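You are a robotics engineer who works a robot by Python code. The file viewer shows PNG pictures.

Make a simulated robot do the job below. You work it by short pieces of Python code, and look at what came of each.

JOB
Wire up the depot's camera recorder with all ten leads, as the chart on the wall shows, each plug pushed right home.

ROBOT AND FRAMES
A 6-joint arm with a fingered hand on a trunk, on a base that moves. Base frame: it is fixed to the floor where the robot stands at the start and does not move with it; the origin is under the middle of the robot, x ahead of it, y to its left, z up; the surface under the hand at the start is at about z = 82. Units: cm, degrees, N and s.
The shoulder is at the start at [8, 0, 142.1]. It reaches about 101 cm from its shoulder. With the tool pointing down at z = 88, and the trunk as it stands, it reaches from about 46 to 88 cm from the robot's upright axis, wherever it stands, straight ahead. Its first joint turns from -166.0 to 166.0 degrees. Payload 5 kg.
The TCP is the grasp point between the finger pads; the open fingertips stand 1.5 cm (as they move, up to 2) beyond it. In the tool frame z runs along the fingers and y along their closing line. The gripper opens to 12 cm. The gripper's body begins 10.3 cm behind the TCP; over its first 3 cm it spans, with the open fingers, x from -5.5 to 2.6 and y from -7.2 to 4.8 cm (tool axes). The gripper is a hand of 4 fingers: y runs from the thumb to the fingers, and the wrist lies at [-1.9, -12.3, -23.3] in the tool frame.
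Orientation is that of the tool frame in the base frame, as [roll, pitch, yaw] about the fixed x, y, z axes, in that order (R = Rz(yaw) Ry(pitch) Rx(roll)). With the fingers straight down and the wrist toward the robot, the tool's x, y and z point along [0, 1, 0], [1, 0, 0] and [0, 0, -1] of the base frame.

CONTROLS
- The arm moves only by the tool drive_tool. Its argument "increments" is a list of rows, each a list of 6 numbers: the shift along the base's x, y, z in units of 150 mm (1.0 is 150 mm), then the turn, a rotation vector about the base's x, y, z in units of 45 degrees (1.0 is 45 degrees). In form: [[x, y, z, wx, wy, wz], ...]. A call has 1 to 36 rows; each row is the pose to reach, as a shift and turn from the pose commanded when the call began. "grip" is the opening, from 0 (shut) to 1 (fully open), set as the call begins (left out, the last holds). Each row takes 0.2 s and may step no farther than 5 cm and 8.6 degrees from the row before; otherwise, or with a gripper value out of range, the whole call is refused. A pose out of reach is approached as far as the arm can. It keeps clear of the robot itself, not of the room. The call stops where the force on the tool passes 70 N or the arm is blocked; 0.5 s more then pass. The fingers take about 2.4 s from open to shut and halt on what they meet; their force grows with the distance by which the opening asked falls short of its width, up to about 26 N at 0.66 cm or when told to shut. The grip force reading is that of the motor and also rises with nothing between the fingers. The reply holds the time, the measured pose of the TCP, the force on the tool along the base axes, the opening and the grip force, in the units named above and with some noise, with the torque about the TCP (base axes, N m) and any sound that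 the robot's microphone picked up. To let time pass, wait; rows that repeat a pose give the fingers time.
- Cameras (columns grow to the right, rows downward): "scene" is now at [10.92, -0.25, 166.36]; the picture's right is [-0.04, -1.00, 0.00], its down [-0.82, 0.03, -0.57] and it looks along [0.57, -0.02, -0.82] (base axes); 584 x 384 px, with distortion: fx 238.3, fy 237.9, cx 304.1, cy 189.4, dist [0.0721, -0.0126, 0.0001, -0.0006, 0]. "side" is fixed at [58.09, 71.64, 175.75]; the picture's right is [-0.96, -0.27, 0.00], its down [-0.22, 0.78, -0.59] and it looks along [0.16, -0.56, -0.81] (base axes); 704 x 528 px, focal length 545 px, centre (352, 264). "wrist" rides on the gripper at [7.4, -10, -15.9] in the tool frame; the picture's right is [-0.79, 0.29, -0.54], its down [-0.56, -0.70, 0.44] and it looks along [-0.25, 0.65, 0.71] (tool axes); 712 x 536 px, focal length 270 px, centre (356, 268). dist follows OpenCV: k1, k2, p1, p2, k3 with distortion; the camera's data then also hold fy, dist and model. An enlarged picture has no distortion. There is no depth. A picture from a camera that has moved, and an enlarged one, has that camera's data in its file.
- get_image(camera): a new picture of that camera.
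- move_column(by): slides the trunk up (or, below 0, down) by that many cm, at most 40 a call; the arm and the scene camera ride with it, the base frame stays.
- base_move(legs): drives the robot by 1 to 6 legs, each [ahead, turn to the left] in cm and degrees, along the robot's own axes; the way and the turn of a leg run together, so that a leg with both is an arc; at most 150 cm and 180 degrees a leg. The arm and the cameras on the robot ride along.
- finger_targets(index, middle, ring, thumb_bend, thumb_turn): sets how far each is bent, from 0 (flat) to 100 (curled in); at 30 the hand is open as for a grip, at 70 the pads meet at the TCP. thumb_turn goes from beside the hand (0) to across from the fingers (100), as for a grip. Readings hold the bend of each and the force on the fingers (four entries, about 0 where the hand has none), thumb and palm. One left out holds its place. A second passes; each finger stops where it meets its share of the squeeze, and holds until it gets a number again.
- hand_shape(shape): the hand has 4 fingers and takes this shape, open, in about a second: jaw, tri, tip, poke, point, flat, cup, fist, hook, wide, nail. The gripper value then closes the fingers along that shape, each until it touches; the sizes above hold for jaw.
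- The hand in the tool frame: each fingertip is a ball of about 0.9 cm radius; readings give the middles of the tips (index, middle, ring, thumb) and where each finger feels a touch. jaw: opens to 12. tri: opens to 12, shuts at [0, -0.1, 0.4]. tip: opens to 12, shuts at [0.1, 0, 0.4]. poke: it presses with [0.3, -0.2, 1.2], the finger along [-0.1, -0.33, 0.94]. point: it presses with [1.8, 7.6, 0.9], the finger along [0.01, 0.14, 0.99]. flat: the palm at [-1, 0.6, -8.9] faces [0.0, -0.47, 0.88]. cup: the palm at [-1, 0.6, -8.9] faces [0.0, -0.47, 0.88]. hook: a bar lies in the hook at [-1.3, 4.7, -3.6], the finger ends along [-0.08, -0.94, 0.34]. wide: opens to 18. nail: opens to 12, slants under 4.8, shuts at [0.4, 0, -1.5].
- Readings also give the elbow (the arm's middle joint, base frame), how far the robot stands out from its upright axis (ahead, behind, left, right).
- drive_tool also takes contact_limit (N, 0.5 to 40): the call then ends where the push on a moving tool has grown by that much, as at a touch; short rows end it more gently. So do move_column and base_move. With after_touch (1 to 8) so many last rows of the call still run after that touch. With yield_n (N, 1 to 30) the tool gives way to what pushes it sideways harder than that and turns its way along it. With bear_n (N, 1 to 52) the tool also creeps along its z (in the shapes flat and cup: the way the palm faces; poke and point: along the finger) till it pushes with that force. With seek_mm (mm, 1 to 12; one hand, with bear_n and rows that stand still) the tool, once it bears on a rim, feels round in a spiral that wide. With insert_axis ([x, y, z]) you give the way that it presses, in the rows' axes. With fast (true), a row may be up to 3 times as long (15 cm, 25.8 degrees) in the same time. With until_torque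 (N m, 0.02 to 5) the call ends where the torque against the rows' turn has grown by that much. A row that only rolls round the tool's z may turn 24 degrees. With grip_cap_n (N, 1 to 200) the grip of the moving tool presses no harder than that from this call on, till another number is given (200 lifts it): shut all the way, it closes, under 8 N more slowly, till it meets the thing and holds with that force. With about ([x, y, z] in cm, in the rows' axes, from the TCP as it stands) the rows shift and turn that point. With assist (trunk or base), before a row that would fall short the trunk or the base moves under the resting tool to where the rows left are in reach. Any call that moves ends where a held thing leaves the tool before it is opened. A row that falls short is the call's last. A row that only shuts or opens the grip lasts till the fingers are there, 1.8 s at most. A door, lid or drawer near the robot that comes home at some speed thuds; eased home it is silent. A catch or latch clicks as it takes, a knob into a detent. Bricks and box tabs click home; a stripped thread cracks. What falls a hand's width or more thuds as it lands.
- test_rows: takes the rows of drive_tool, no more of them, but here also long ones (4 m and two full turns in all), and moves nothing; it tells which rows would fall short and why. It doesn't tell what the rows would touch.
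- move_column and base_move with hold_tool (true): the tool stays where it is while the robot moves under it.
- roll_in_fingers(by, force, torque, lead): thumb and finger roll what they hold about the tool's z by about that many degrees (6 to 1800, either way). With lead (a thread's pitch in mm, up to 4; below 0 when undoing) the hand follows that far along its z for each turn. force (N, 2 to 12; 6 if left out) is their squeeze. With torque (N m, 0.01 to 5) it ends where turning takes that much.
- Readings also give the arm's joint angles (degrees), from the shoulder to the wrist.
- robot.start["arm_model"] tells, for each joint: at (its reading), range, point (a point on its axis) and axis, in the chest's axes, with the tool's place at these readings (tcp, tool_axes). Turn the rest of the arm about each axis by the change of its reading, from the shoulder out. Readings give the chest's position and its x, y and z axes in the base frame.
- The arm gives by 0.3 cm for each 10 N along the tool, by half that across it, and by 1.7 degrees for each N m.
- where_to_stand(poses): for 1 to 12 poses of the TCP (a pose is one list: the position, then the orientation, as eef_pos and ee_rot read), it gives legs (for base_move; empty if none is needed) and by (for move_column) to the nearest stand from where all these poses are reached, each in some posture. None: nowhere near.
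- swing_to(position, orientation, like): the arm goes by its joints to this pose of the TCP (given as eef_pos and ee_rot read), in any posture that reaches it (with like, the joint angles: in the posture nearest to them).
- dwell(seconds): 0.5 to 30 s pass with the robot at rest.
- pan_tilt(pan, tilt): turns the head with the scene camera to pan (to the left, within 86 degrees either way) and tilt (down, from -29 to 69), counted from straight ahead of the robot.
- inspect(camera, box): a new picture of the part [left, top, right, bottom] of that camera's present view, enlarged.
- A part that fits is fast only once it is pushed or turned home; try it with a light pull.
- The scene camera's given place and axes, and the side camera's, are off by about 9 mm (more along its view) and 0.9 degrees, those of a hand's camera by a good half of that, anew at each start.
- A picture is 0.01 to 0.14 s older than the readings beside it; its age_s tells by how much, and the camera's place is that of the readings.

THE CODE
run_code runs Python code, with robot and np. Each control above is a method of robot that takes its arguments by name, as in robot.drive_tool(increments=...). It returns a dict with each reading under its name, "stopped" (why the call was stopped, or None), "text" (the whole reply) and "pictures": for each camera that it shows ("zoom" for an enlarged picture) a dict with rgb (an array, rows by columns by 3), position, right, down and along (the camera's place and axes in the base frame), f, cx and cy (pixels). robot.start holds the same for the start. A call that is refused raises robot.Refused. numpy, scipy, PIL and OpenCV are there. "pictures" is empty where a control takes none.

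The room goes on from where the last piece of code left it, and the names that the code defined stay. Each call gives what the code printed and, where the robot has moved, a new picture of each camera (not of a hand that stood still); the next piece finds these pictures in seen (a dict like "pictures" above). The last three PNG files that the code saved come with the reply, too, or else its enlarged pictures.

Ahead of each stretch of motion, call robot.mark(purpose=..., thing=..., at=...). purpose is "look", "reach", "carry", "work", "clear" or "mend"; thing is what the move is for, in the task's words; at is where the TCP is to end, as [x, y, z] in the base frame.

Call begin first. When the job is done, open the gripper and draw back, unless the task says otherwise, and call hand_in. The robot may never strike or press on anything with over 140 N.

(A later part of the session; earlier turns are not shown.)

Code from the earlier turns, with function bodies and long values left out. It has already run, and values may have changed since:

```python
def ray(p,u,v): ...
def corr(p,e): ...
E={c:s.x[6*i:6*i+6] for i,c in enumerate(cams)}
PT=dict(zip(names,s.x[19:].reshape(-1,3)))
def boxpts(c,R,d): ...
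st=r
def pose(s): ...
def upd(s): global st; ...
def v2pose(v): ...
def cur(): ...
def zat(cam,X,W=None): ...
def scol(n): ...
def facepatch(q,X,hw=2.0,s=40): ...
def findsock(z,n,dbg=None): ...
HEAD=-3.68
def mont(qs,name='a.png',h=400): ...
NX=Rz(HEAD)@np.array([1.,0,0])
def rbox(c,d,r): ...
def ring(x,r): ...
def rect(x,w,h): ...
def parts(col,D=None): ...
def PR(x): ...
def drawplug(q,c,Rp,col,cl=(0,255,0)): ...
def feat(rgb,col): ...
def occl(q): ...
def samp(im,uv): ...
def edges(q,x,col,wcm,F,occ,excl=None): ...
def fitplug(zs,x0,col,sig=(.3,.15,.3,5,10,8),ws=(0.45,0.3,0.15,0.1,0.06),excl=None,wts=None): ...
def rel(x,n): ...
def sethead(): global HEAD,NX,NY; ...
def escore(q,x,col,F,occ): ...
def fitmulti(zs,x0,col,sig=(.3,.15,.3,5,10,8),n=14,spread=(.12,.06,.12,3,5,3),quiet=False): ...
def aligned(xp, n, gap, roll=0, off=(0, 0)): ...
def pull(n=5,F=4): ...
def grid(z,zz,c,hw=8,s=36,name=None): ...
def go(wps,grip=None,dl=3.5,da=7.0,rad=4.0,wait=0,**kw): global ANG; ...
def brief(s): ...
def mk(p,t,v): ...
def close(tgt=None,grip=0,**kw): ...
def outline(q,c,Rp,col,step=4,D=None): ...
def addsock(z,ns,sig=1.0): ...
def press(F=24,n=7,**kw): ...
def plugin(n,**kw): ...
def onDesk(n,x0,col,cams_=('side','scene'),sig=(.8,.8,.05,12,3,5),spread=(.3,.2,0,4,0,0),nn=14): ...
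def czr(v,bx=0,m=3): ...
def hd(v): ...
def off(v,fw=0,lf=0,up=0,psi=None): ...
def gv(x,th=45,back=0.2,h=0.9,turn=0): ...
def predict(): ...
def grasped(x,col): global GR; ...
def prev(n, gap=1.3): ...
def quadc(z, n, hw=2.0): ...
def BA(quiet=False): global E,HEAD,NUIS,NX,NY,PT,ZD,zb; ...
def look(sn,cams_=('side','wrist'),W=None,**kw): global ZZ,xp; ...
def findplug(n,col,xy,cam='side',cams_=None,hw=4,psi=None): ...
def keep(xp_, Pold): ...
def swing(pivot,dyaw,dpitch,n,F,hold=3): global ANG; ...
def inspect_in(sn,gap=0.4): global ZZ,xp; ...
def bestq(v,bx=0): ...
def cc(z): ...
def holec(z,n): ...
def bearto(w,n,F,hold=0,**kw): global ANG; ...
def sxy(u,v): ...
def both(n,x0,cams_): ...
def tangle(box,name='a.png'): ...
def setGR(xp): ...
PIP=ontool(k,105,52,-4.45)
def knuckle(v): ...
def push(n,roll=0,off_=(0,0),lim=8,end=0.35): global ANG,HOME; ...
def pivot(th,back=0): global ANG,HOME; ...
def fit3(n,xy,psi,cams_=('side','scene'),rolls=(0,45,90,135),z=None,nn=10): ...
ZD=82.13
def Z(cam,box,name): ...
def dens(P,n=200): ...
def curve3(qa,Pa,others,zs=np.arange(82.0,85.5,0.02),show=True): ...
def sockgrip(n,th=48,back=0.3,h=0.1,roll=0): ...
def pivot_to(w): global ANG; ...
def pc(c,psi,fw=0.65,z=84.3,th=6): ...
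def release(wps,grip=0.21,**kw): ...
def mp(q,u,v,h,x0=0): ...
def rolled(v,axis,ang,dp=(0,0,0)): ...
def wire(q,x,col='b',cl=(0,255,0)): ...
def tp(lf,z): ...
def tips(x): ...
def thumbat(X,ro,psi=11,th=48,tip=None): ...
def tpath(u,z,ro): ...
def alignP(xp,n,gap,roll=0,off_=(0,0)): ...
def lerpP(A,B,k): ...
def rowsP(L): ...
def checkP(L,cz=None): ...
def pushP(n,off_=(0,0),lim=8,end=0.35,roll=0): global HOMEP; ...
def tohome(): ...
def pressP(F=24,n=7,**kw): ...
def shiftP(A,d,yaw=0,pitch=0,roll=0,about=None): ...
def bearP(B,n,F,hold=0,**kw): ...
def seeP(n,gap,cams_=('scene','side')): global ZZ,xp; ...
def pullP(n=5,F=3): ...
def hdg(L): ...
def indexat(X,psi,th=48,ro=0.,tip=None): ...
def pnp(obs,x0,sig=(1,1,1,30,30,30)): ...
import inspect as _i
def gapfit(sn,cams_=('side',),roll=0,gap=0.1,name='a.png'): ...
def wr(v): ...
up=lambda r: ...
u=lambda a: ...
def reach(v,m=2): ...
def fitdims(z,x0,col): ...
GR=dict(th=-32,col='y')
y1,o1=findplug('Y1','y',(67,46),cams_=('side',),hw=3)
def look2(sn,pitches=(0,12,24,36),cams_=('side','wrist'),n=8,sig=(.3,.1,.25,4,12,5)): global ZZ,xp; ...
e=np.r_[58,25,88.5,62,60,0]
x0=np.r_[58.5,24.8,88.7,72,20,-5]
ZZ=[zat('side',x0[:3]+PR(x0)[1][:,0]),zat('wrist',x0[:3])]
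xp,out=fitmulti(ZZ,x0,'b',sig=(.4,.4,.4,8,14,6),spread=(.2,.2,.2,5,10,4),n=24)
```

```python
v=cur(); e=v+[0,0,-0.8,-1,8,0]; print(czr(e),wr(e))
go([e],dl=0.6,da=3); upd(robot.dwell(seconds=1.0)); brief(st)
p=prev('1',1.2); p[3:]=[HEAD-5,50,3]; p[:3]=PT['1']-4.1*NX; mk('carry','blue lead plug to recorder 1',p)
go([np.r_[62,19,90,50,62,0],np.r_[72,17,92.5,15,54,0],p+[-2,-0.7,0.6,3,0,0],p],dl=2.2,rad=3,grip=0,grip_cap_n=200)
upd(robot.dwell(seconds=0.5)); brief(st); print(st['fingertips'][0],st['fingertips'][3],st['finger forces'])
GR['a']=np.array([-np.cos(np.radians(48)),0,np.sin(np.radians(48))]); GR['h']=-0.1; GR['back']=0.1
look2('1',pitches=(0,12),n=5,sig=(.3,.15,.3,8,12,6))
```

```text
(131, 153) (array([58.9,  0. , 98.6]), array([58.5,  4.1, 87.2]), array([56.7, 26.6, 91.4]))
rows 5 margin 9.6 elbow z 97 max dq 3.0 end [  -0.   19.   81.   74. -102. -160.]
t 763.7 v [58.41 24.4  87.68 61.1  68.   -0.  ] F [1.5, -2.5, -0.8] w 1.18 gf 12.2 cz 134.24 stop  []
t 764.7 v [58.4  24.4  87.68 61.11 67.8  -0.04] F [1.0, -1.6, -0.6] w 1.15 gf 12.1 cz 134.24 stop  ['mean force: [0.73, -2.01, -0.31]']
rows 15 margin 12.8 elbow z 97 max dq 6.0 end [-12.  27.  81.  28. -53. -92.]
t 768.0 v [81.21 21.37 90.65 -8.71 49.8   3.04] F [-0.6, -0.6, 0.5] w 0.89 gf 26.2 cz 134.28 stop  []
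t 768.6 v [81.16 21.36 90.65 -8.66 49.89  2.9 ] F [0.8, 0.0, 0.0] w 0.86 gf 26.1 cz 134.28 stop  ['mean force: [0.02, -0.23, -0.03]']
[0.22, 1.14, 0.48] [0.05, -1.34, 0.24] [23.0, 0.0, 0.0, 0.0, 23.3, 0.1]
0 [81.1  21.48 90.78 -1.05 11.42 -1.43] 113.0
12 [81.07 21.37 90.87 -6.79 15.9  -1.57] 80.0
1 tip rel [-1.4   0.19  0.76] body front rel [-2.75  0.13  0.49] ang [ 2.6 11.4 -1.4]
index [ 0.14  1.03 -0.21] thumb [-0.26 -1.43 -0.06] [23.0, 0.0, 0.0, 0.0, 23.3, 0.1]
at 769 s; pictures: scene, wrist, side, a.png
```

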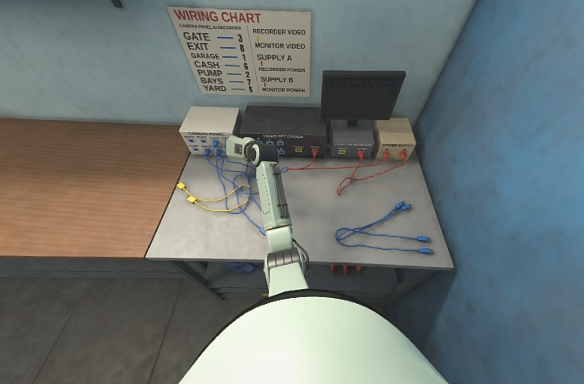

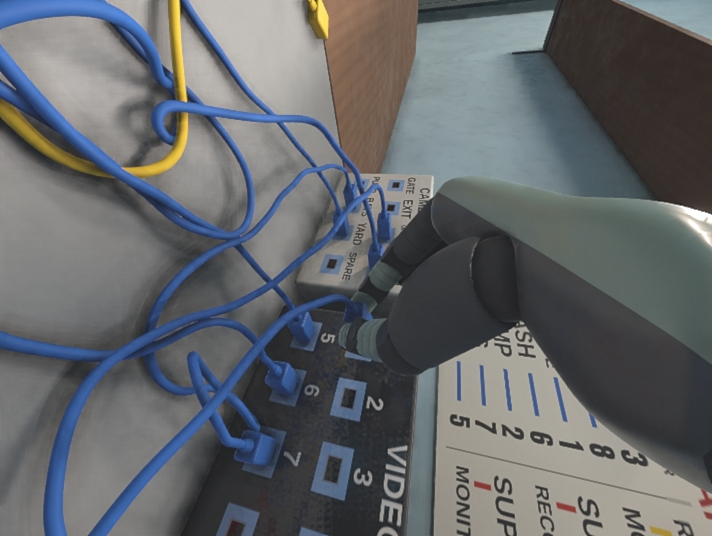

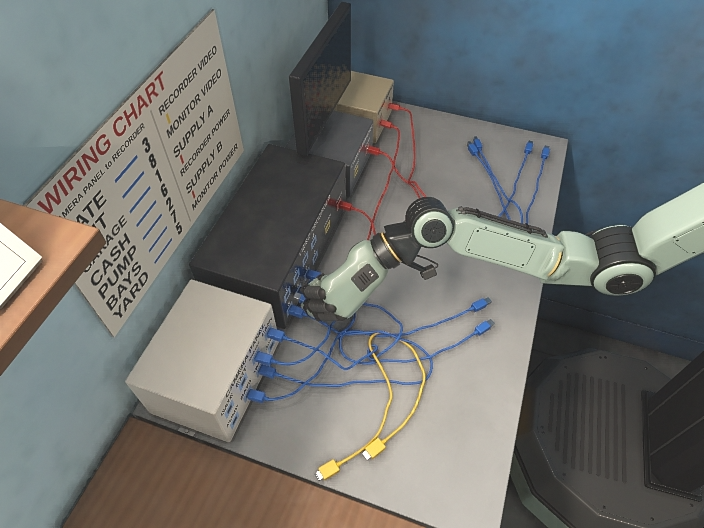

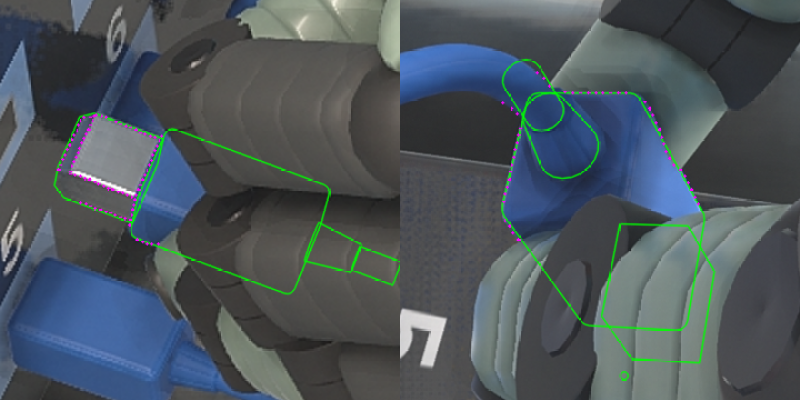

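```python
xold=xp.copy(); setGR(xp); look('1')
h=aligned(xp,'1',0); P_,R_=v2pose(h); K=P_+R_@PIP; print(h,knuckle(h),K,(K-PT['1'])@NX)
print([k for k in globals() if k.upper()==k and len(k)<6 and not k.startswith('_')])
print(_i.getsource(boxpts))
```

```text
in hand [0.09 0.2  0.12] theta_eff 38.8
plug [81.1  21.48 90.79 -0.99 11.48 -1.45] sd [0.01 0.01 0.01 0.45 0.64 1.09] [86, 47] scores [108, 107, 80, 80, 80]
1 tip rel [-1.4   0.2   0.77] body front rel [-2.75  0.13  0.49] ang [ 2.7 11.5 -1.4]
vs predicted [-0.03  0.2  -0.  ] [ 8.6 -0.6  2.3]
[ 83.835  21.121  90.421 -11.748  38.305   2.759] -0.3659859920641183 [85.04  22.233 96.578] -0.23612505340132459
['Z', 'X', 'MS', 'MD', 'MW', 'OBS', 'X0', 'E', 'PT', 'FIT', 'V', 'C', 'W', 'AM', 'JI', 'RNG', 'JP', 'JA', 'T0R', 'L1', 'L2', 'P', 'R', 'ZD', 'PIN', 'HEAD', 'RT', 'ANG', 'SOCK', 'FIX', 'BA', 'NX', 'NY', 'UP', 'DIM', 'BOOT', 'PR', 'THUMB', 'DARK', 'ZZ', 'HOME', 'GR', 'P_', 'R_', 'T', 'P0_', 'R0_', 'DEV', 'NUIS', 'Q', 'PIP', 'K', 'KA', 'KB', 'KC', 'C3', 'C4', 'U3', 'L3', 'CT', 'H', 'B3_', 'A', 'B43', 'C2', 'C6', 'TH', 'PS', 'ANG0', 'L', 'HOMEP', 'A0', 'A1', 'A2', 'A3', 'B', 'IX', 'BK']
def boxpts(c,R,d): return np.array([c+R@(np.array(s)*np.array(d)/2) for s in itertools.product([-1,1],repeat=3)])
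at 769 s; pictures: a.png
```

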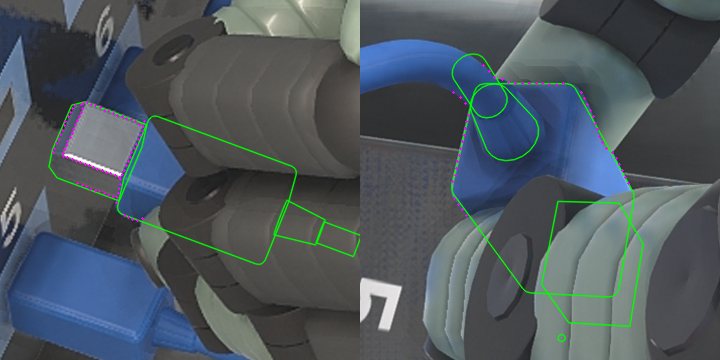

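```python
q=corr(robot.get_image(camera='wrist')['pictures']['wrist'],E['wrist'])
for uv in ((417,400),(413,520)):
    o,d=ray(q,*uv); t=((PT['1']-o)@NX)/(d@NX); print((o+t*d).round(2))
```

```text
[84.98 17.62 95.47]
[84.57 11.11 95.75]
at 769 s; pictures: none, as the robot has not moved
```

```python
ok=push('1',lim=6,end=0.45); print(ok,st['fingertips'][0],st['fingertips'][3],st['finger forces'])
inspect_in('1',0.65)
```

```text
rows 9 margin 53.4 elbow z 101 max dq 2.0 end [-10.  36.  70.  27. -60. -84.]
t 771.0 v [ 83.13  21.14  90.38 -11.99  38.35   2.67] F [-5.0, -0.2, 0.1] w 0.9 gf 25.7 cz 134.18 stop  []
to home [-0.7  -0.02 -0.04] knuckle room -0.37
True [0.22, 1.14, 0.48] [-0.06, -1.49, 0.25] [24.1, 0.0, 0.1, 0.1, 24.9, 0.1]
plug [82.96 21.31 90.87 -0.75 -3.15  0.61] sd [0.02 0.01 0.01 0.49 0.5  1.35] [45, 47] scores [83, 83, 80, 79, 79]
1 tip rel [0.52 0.16 0.14] body front rel [-0.85  0.09  0.22] ang [ 2.9 -3.1  0.6]
at 771 s; pictures: scene, wrist, side, a.png
```

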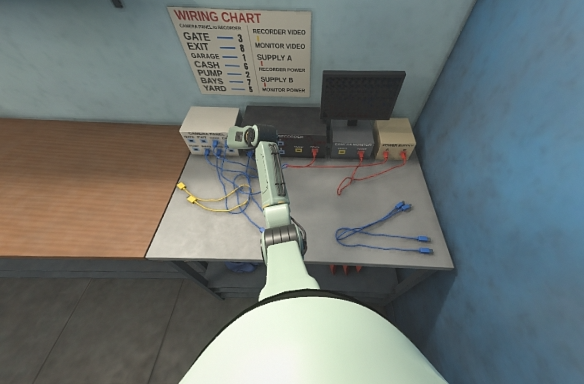

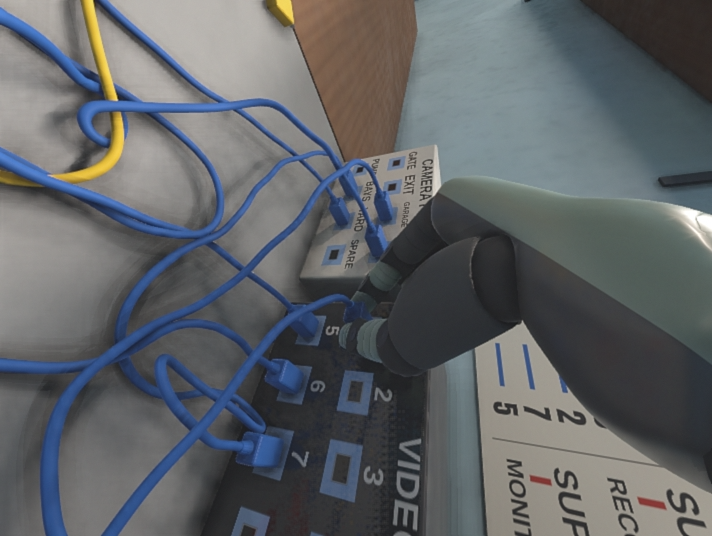

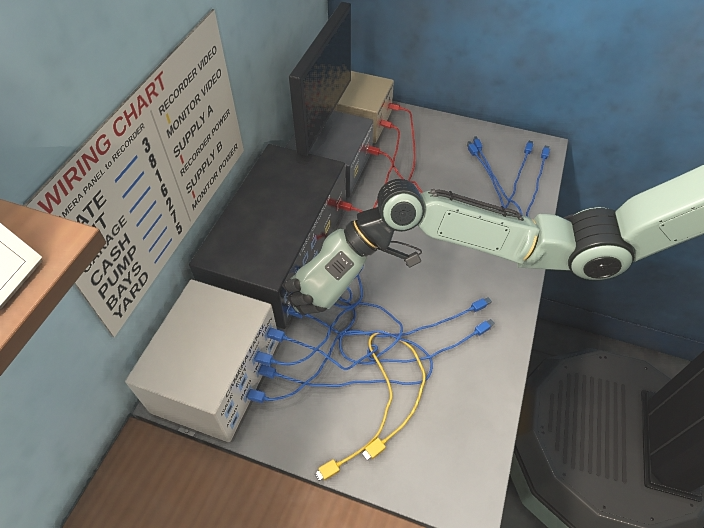

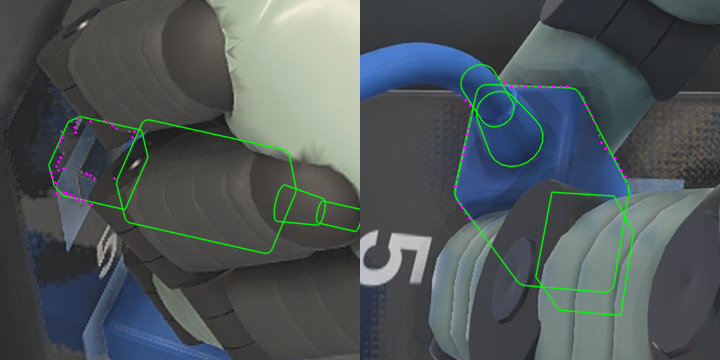

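```python
v=cur(); w=v+[-0.08,0.05,0.12,4,9,0]; pivot_to(w); print(st['fingertips'][0],st['fingertips'][3])
HOME=cur()+np.r_[0.75*NX,0,0,0]
h=press(24,7); print(h,st['fingertips'][0],st['fingertips'][3])
if h:
    robot.mark(purpose='work',thing='light pull on plug in 1',at=st['eef_pos']); pull(5,3)
mont([zat('side',PT['1']-NX),zat('wrist',PT['1']-2*NX,140)],'a.png',h=400)
```

```text
rows 4 margin 54.5 elbow z 101 max dq 5.0 end [-10.  32.  75.  30. -55. -93.]
t 772.6 v [83.27 21.19 90.53 -8.21 47.59  3.11] F [-1.4, -1.4, -0.5] w 1.09 gf 2.1 cz 134.31 stop  []
t 773.6 v [83.28 21.21 90.53 -8.21 47.59  3.11] F [-1.5, -1.7, -1.2] w 0.88 gf 26.2 cz 134.31 stop  ['mean force: [-1.39, -1.15, -1.43]']
[22.5, 0.0, 0.1, 0.1, 23.6, 0.0]
[0.2, 0.99, 0.4] [-0.1, -1.54, 0.29]
t 775.4 v [84.11 21.32 90.4  -8.1  47.19  3.06] F [-20.8, -3.1, -0.7] w 0.93 gf 25.6 cz 134.11 stop  ['mean force: [-13.92, -1.83, -0.64]', 'heard: snap']
to home [ 0.07  0.16 -0.12] [24.6, 0.1, 0.1, 0.0, 28.8, 0.1]
True [0.39, 1.01, 0.31] [0.19, -1.55, 0.28]
t 776.7 v [83.77 21.15 90.47 -8.4  47.69  3.1 ] F [5.5, -1.8, -2.0] w 0.85 gf 25.7 cz 134.23 stop  ['mean force: [-1.01, -0.91, -1.59]']
pull adv [-0.34 -0.19  0.06]
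at 777 s; pictures: scene, wrist, side, a.png
```

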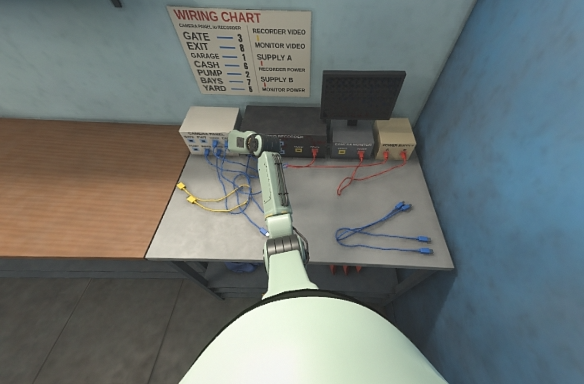

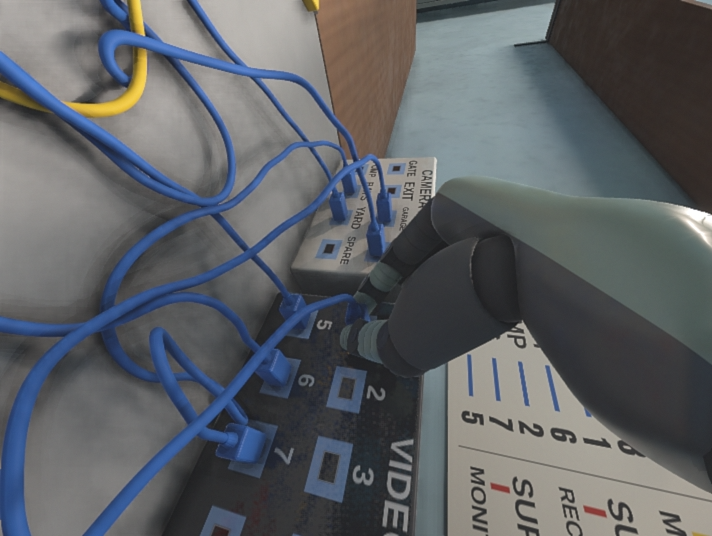

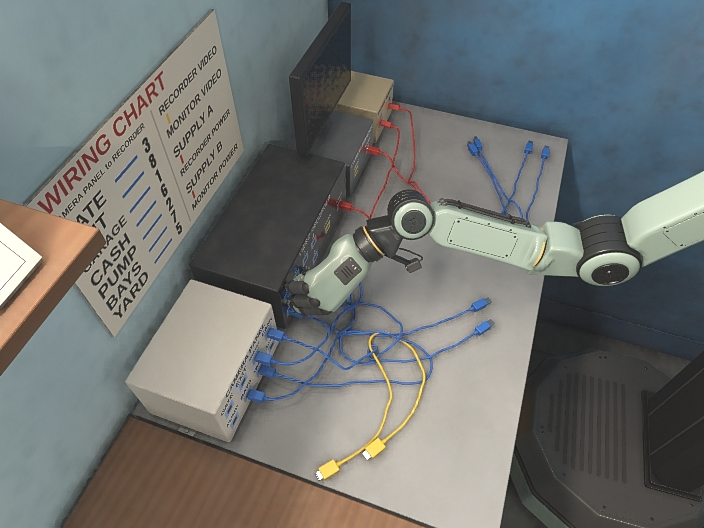

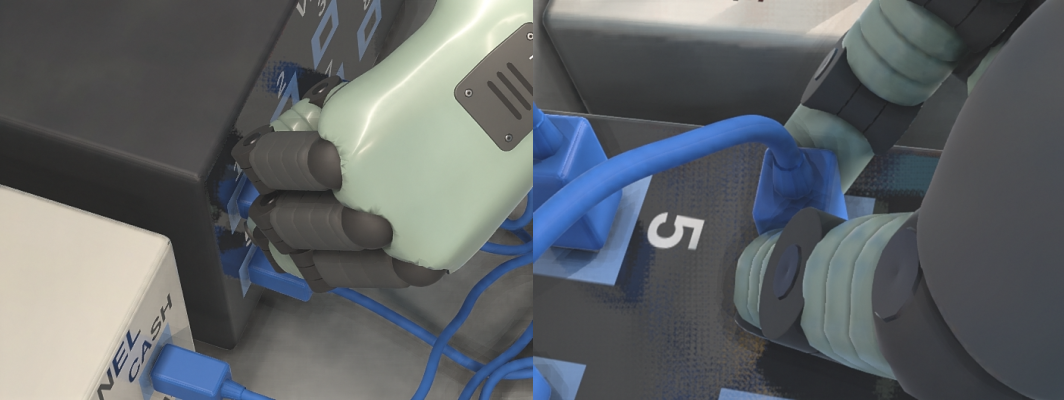

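```python
y1[2]=ZD+0.53; g=gv(y1,48,0.4,0.92); g[5]=4; pre=off(g,-1.0,0,3.5); print(czr(g),czr(pre))
release([np.r_[75,31,97,15,48,2],pre],grip=0.26); mk('reach','yellow lead plug for monitor VIDEO',g)
upd(robot.dwell(seconds=0.5))
x,out=onDesk('Y1',np.r_[y1[:4],0,0],'y',('side','wrist'),sig=(.5,.5,.1,4,2,2),spread=(.2,.2,.05,3,1,1)); mont(out,'a.png',h=400)
xg,o=gapfit('1'); mont(o,'b.png',h=300)
p=Z('side',[270,190,470,390],'t1.png')
```

```text
(120, 137) (120, 142)
rows 15 margin 35.3 elbow z 101 max dq 8.0 end [ -23.   41.   50.   59.  -73. -137.]
t 782.1 v [68.14 46.12 86.69 46.4  47.83  3.63] F [-0.6, 0.7, 0.7] w 3.11 gf 0.1 cz 134.18 stop  []
plug [69.24 47.23 82.84 46.38  0.49  1.72] sd [0.   0.01 0.01 0.23 0.43 0.78] [164, 93] scores [236, 236, 235, 235, 235]
plug [83.75 21.2  90.59 -1.39  0.97  6.01] sd [0.02 0.04 0.06 1.24 2.06 3.67] [84] scores [69, 68, 68, 68, 68]
1 tip rel [1.32 0.07 0.07] body front rel [-0.06  0.01  0.05] ang [2.3 1.  6. ]
at 783 s; pictures: scene, wrist, side, a.png, b.png, t1.png
```

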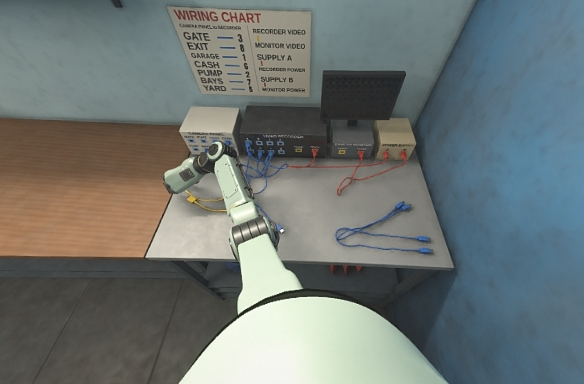

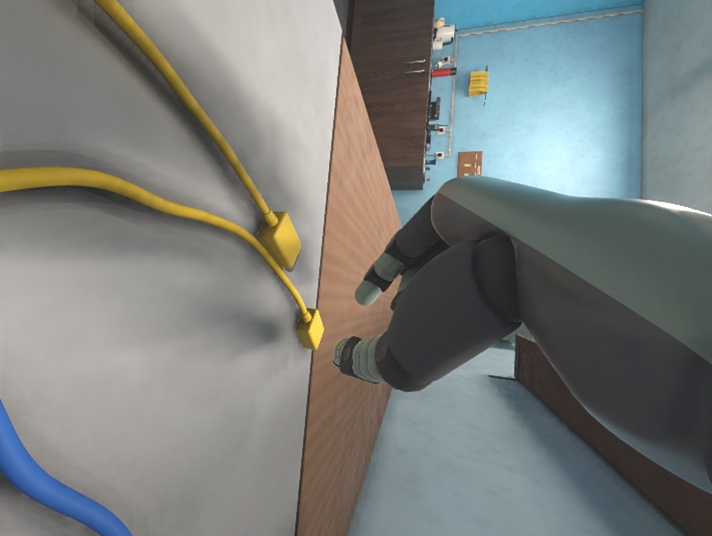

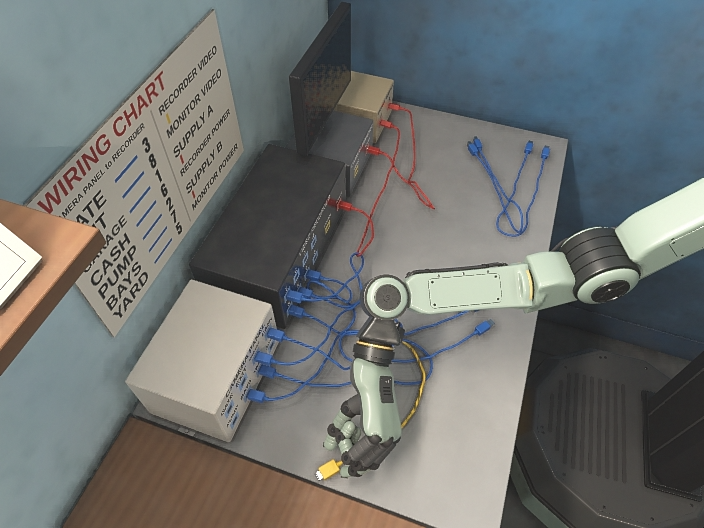

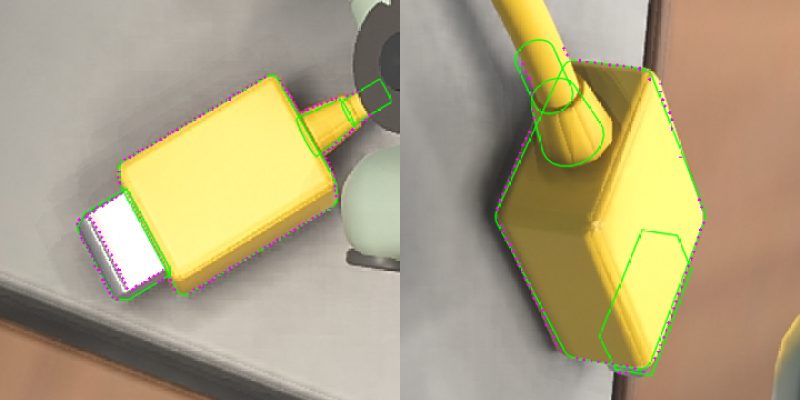

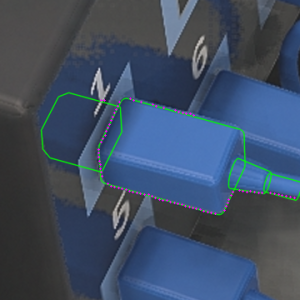

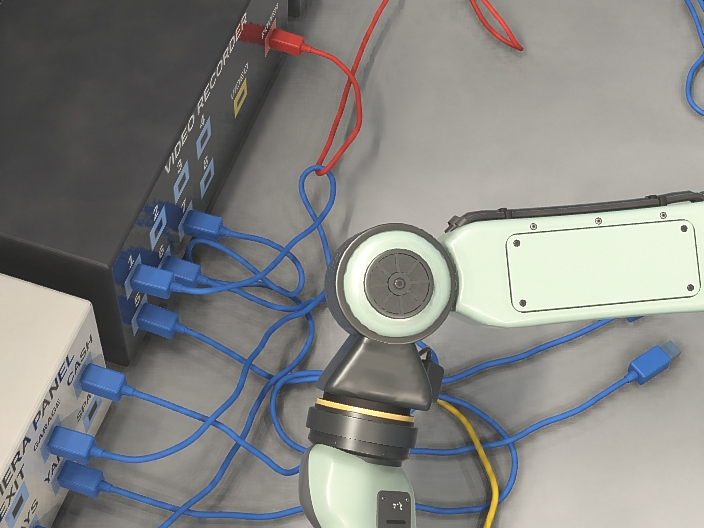

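```python
y1=x.copy(); g=gv(y1,48,0.35,0.95); g[5]=4; g=off(g,0,0.1,0)
go([off(g,0,0,1.6),g],dl=1.2,rad=0.8,contact_limit=2.5); upd(robot.dwell(seconds=0.5)); brief(st); tips(y1)
P_,R_=pose(st); print(st.get('touch'),[(P_+R_@np.array(t)).round(2) for t in st['fingertips']])
x,out=fitmulti([zat('wrist',y1[:3],150),zat('side',y1[:3])],y1,'y',sig=(.3,.3,.2,3,2,2),n=8); tips(x); mont(out,'a.png',h=400)
```

```text
rows 6 margin 26.1 elbow z 106 max dq 4.0 end [ -24.   45.   36.   62.  -68. -146.]
t 785.4 v [68.78 47.04 83.23 46.15 47.96  4.03] F [0.4, -1.2, 1.9] w 2.87 gf 0.1 cz 134.18 stop stopped in row 6: the force on the tool changed by as much as was asked; the commanded pose now lies on the ro []
t 785.9 v [68.78 47.04 83.22 46.32 48.17  4.14] F [0.2, -0.7, 1.3] w 2.91 gf 0.0 cz 134.18 stop  ['mean force: [0.19, -0.87, 1.83]']
index [-0.45  2.72  0.41] thumb [-0.44 -2.37  0.22] [0.0, 0.1, 0.0, 0.1, 2.0, 0.0]
[None, None, None, [0.39, -2.97, 1.54]] [array([66.96, 48.77, 83.25]), array([66.75, 43.9 , 88.05]), array([67.61, 43.9 , 90.39]), array([70.66, 45.27, 83.07])]
plug [69.27 47.19 82.72 47.11 -0.54  3.3 ] sd [0.01 0.01 0.01 0.32 0.79 0.8 ] [47, 124] scores [160, 160, 160, 155, 147]
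index [-0.41  2.77  0.53] thumb [-0.46 -2.32  0.35] [0.0, 0.1, 0.0, 0.1, 2.0, 0.0]
at 786 s; pictures: scene, wrist, side, a.png
```

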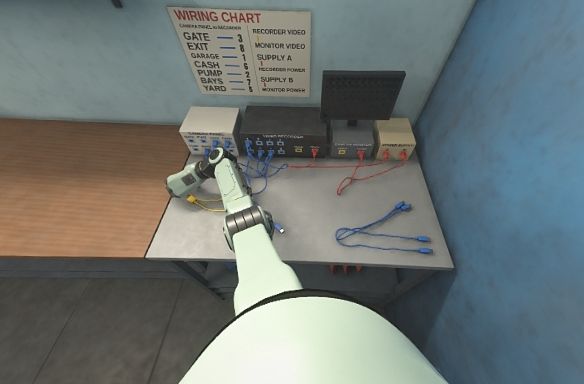

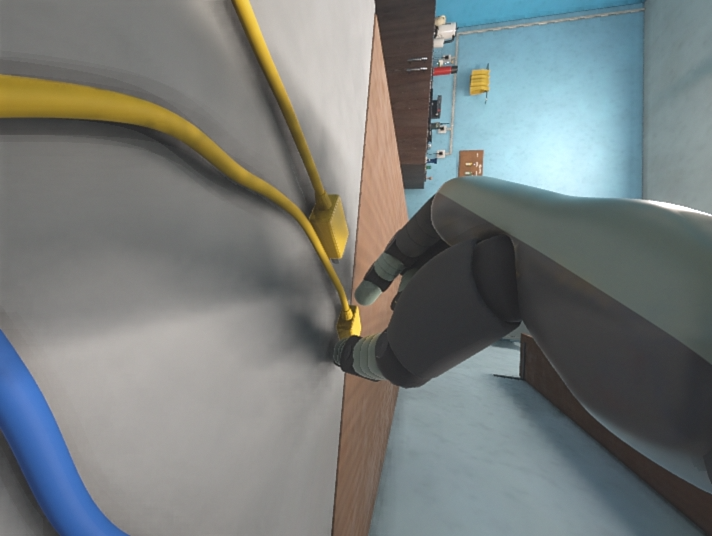

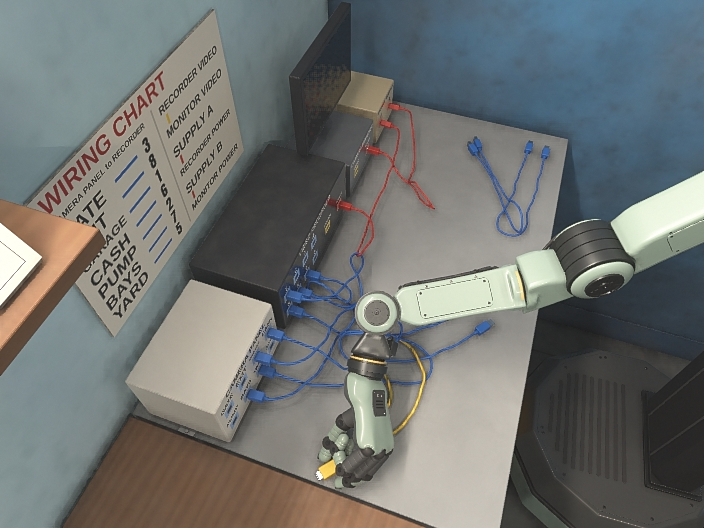

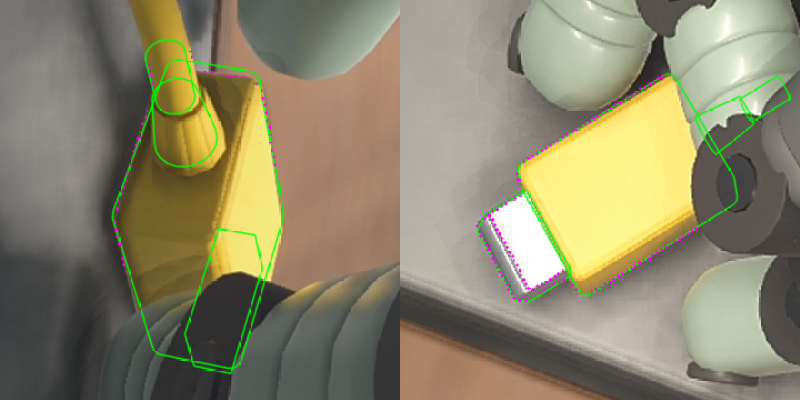

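```python
y1=x.copy(); t=off(cur(),0.05,-0.2,-0.11); t[5]=1.5
close(t,grip_cap_n=16); upd(robot.drive_tool(increments=[[0]*6]*2)); brief(st); print(st['fingertips'][0],st['fingertips'][3],st['finger forces'],st.get('touch'))
x,out=fitmulti([zat('wrist',y1[:3],150),zat('side',y1[:3])],y1,'y',sig=(.3,.3,.2,3,3,3),n=8); tips(x); mont(out,'a.png',h=400)
```

```text
t 786.8 v [68.96 47.17 83.02 46.51 48.03  1.81] F [-1.1, 0.4, 1.0] w 1.35 gf 9.1 cz 134.18 stop  []
[2.2, 0.1, 0.1, 0.0, 1.9, 0.1] [0.16, 1.61, 0.66] [-0.1, -2.12, 0.39]
t 787.7 v [68.98 47.16 83.02 46.51 48.03  1.81] F [0.4, 0.0, -0.1] w 1.58 gf 7.7 cz 134.18 stop  ['mean force: [0.1, 0.04, 0.34]']
[0.24, 1.58, 0.57] [-0.03, -2.03, 0.31] [6.0, 0.0, 0.0, 0.1, 6.0, 0.1] [[0.05, 0.93, 0.46], None, None, [-0.01, -1.22, 0.35]]
plug [69.17 47.3  82.84 47.27 -1.34  1.62] sd [0.01 0.01 0.01 0.39 0.7  1.03] [41, 100] scores [140, 140, 140, 140, 140]
index [-0.24  1.63  0.02] thumb [-0.3  -1.99  0.28] [6.0, 0.0, 0.0, 0.1, 6.0, 0.1]
at 788 s; pictures: scene, wrist, side, a.png
```

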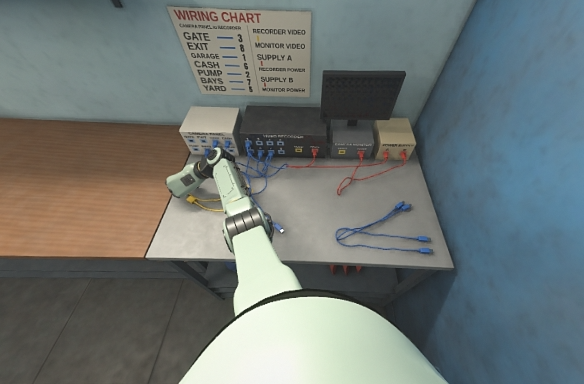

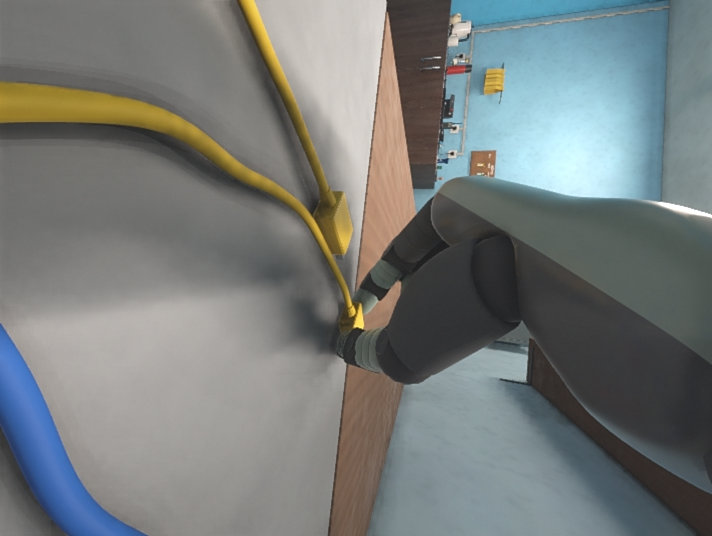

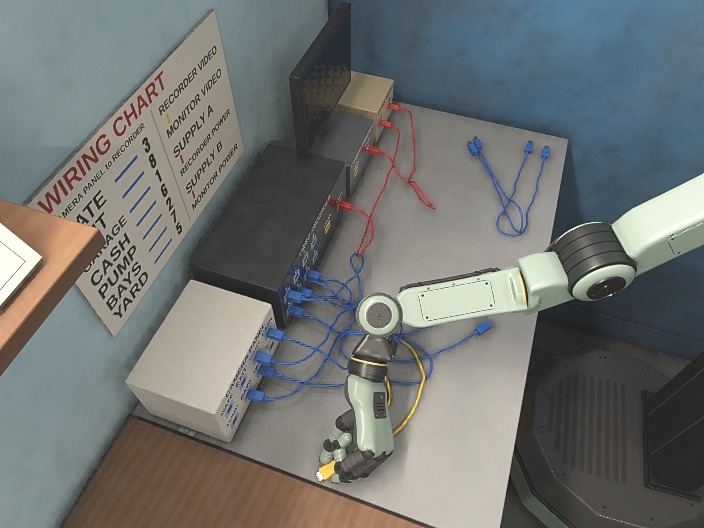

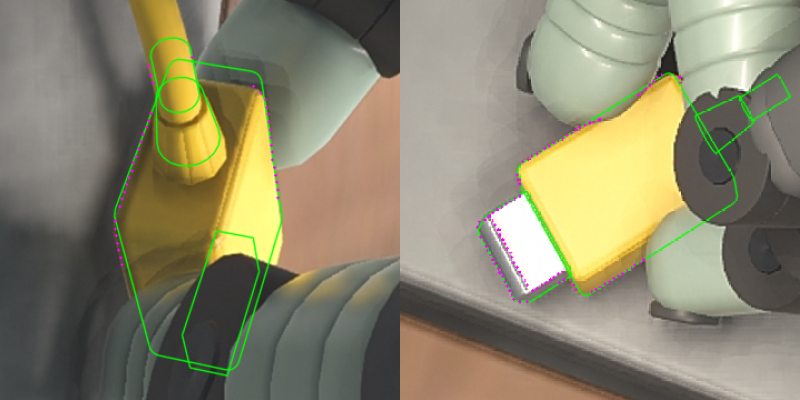

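```python
GR=dict(th=48,col='y'); setGR(x); v=cur(); e=np.r_[66,63,85.5,52,50,1.5]; print(czr(e)); mk('carry','yellow lead plug to monitor VIDEO',prev('MV'))
go([v+[0,1.0,1.8,0,0,0],np.r_[68,51,85.5,50,50,1.5]],dl=1.5,rad=1,grip=0,grip_cap_n=200); print(st['finger forces'])
go([e],dl=1.0,contact_limit=3); upd(robot.dwell(seconds=0.5)); brief(st)
p=Z('side',[300,290,500,440],'t1.png'); p=Z('scene',[190,150,300,222],'t2.png')
```

```text
in hand [ 0.27  0.18 -0.15] theta_eff 49.4
(108, 125)
rows 6 margin 25.6 elbow z 108 max dq 2.0 end [ -27.   47.   36.   60.  -68. -146.]
t 789.2 v [67.9  50.79 85.71 49.88 49.91  1.16] F [-0.5, -0.2, -0.4] w 1.64 gf 11.7 cz 134.18 stop  []
[10.9, 0.0, 0.0, 0.0, 11.0, 0.1]
unreachable [67.002 56.551 85.609 50.878 49.955  1.32 ]
Traceback (most recent call last):
  File "code356", line 4, in <module>
    go([e],dl=1.0,contact_limit=3); upd(robot.dwell(seconds=0.5)); brief(st)
    ~~^^^^^^^^^^^^^^^^^^^^^^^^^^^^
  File "code34", line 6, in go
    if not check(V): raise RuntimeError('path')
                     ^^^^^^^^^^^^^^^^^^^^^^^^^^
RuntimeError: path
at 789 s; pictures: scene, wrist, side
```

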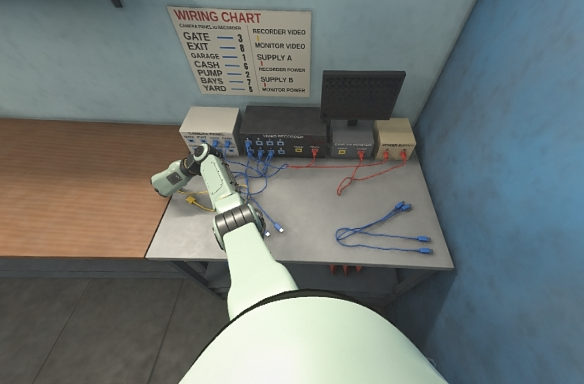

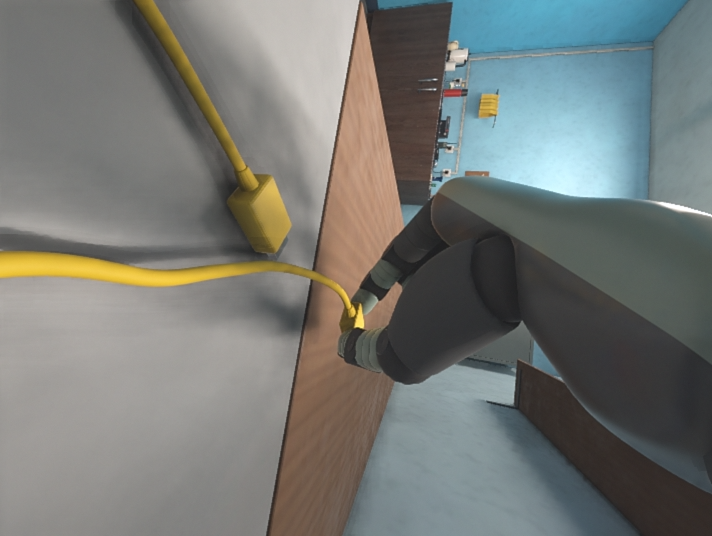

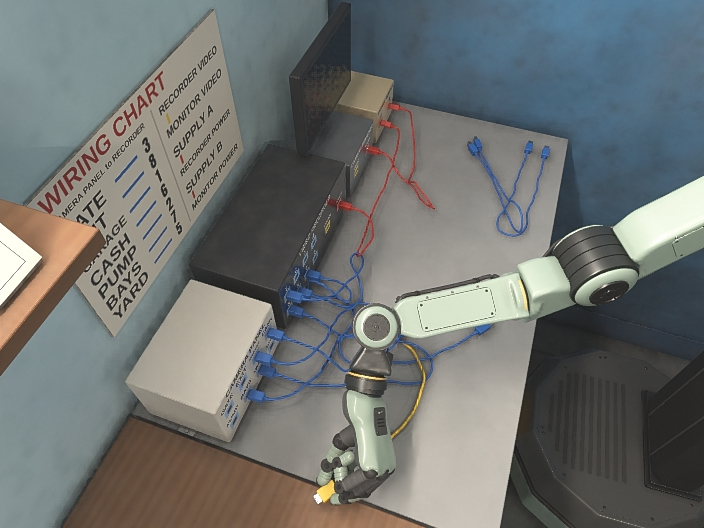

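```python
for xx_ in (62,60,58,56): print(xx_,czr(np.r_[xx_,62,87,50,52,1.5]),czr(np.r_[xx_,62,87,40,52,1.5]))
e=np.r_[59,62,87,46,52,1.5]
go([e],dl=1.0,contact_limit=3,grip=0); upd(robot.dwell(seconds=0.5)); brief(st); print(st['finger forces'])
p=Z('side',[300,290,500,440],'t1.png'); p=Z('scene',[190,150,300,222],'t2.png')
```

```text
62 (117, 138) (120, 142)
60 (119, 140) (122, 144)
58 (121, 143) (123, 146)
56 (122, 145) (125, 148)
rows 17 margin 27.5 elbow z 105 max dq 2.0 end [ -40.   39.   54.   53.  -57. -129.]
t 795.6 v [59.18 62.36 86.78 45.88 51.94  1.79] F [0.9, -1.4, 0.6] w 1.41 gf 11.2 cz 134.18 stop  []
t 796.2 v [59.21 62.34 86.78 45.88 51.94  1.79] F [1.2, -1.3, 0.1] w 1.41 gf 11.5 cz 134.18 stop  ['mean force: [0.29, -0.39, -0.04]']
[10.7, 0.1, 0.0, 0.0, 11.4, 0.1]
at 796 s; pictures: scene, wrist, side, t1.png, t2.png
```

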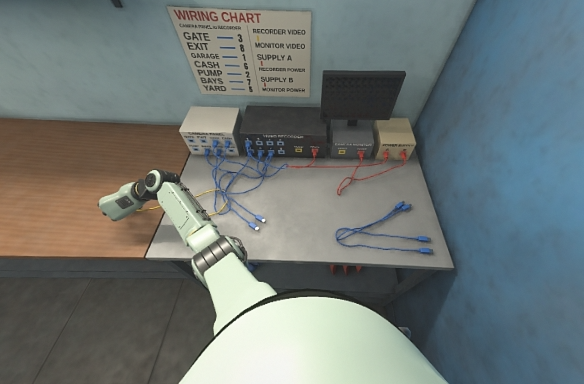

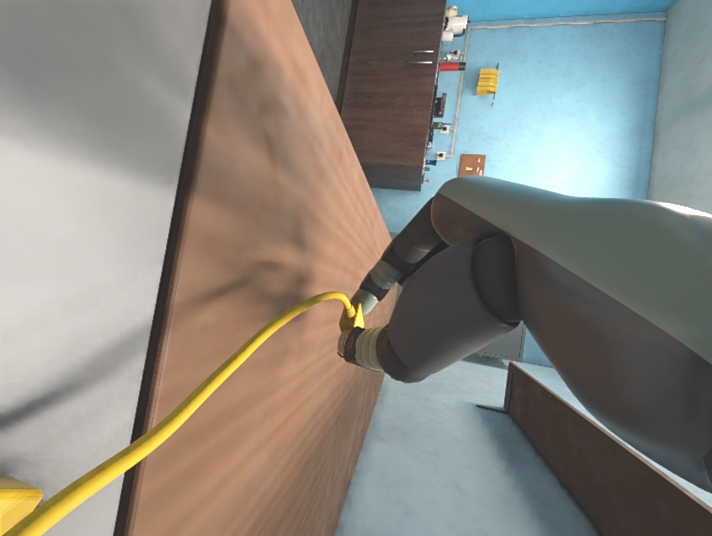

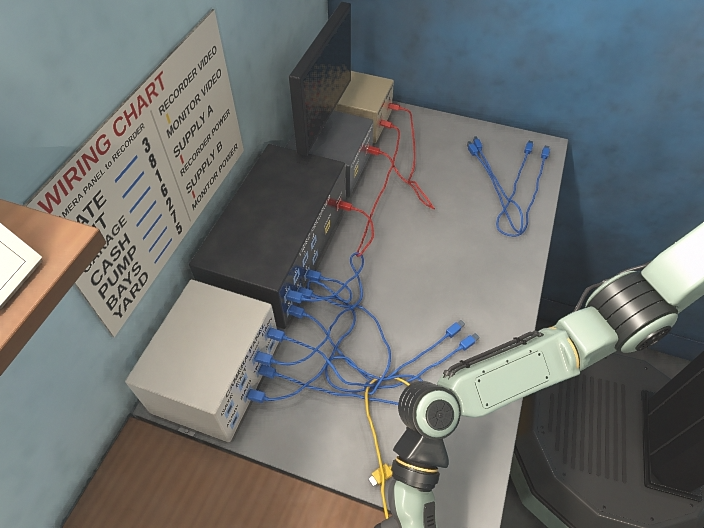

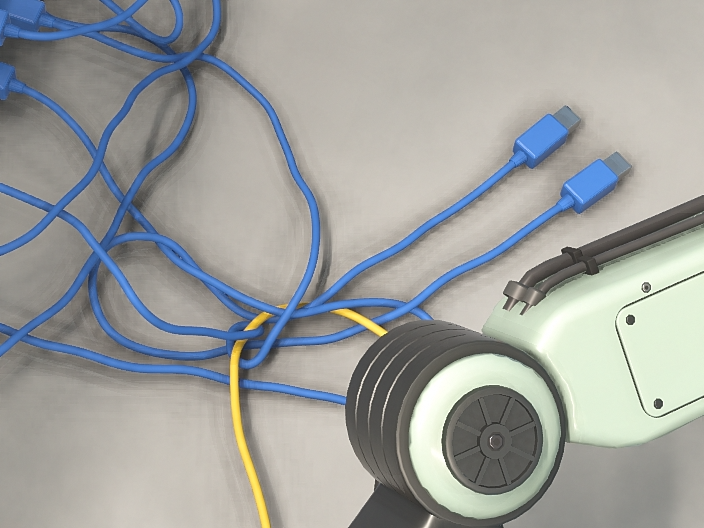

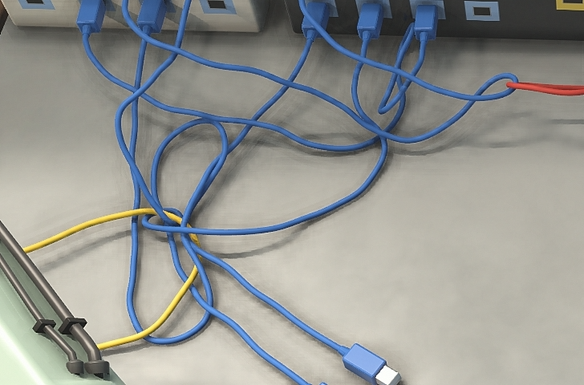

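```python
x0=predict(); xx,out=fitmulti([zat('wrist',x0[:3],150)],x0,'y',sig=(.2,.15,.2,4,10,4),n=8); tips(xx); setGR(xx); mont(out,'a.png',h=300)
print(czr(np.r_[73,-24,89,-62,52,0]),czr(prev('MV')))
go([np.r_[60,55,96,35,50,1],np.r_[63,33,101,0,50,0],np.r_[66,8,97,-40,52,0],np.r_[68,-2,93,-52,52,0]],dl=3.0,rad=8)
upd(robot.dwell(seconds=0.5)); brief(st)
p=Z('side',[280,250,480,490],'t1.png')
```

```text
plug [59.56 62.22 86.54 45.24  6.87  0.51] sd [0.04 0.2  0.06 2.36 1.55 1.31] [44] scores [40, 40, 40, 40, 40]
index [-0.26  1.84  0.14] thumb [-0.28 -1.64  0.28] [10.7, 0.1, 0.0, 0.0, 11.4, 0.1]
in hand [ 0.24 -0.1  -0.24] theta_eff 45.1
(131, 156) (121, 145)
rows 26 margin 24.1 elbow z 94 max dq 8.0 end [ -6.   7. 115. -14. -63. -51.]
t 801.8 v [ 67.98  -2.56  92.86 -51.84  51.7   -0.19] F [-0.7, -0.1, 0.8] w 1.51 gf 11.6 cz 134.18 stop  []
t 802.3 v [ 67.86  -2.28  92.97 -51.84  51.8   -0.19] F [0.3, -0.1, -0.9] w 1.51 gf 11.7 cz 134.18 stop  ['mean force: [0.11, 0.59, -0.5]']
at 803 s; pictures: scene, wrist, side, a.png, t1.png
```

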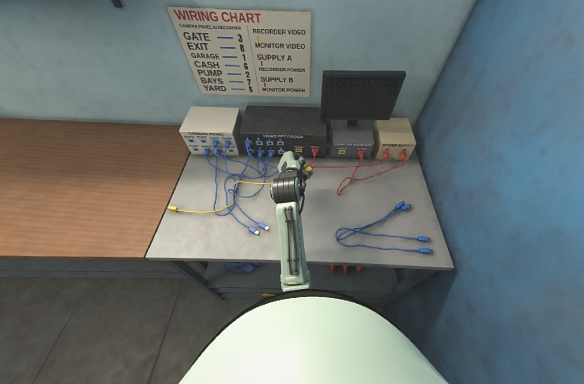

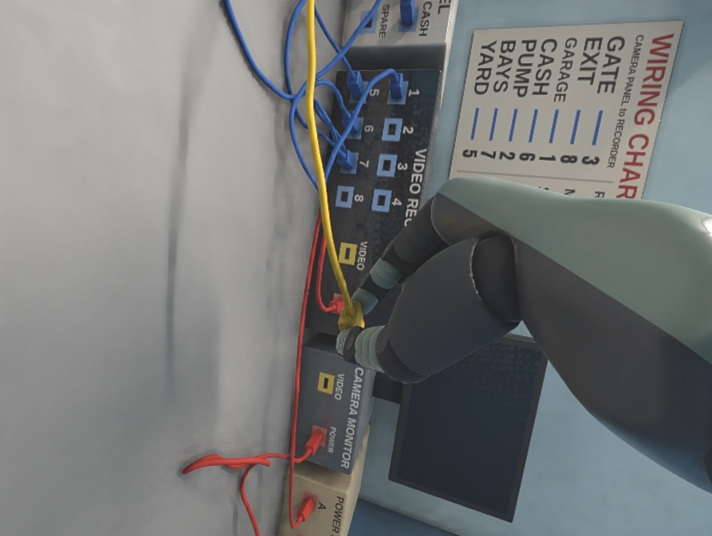

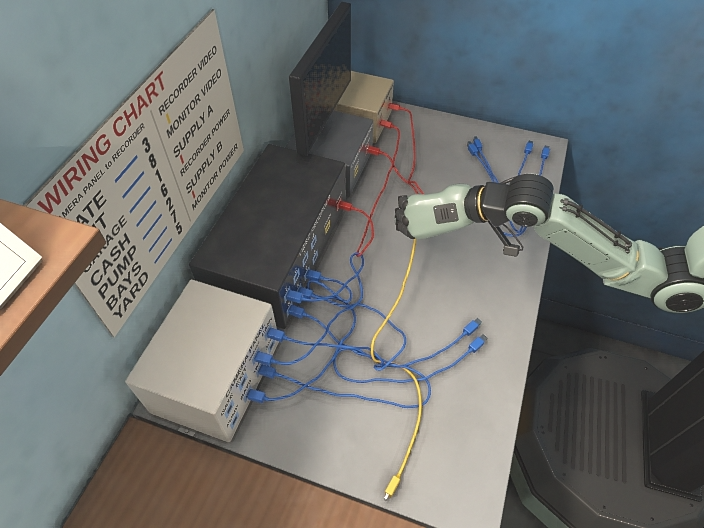

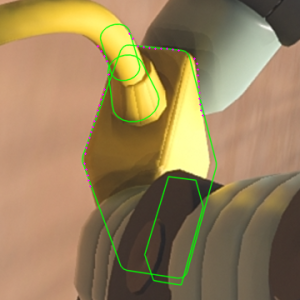

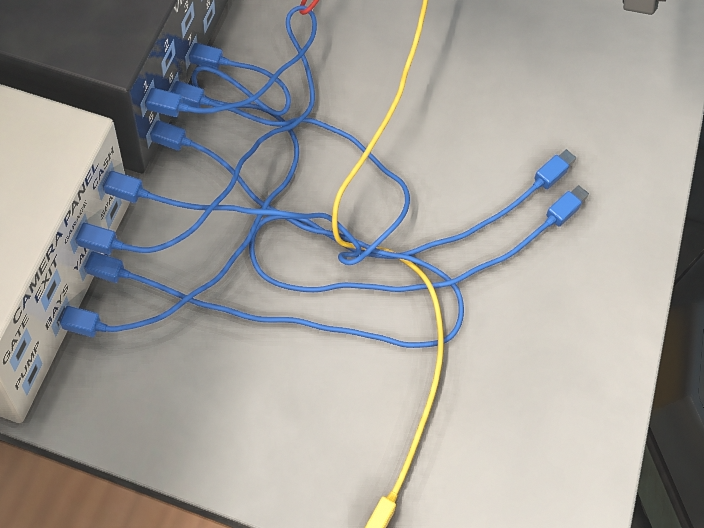

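```python
go([np.r_[70,-12,90,-60,54,0],np.r_[72,-24,89,-64,54,0]],dl=1.0,rad=5,contact_limit=3)
upd(robot.dwell(seconds=0.5)); brief(st)
p=Z('side',[290,230,490,440],'t1.png'); p=Z('side',[330,260,440,345],'t2.png')
```

```text
rows 25 margin 31.8 elbow z 94 max dq 1.0 end [ 16.  14.  97.  -5. -50. -61.]
t 815.0 v [ 72.04 -23.84  89.13 -64.16  54.4    0.17] F [0.8, 1.2, -0.4] w 1.54 gf 11.6 cz 134.18 stop  []
t 815.5 v [ 72.03 -23.82  89.11 -64.16  54.4    0.17] F [2.2, 1.2, -0.1] w 1.54 gf 11.3 cz 134.18 stop  ['mean force: [0.03, 1.62, -0.2]']
at 816 s; pictures: scene, wrist, side, t1.png, t2.png
```

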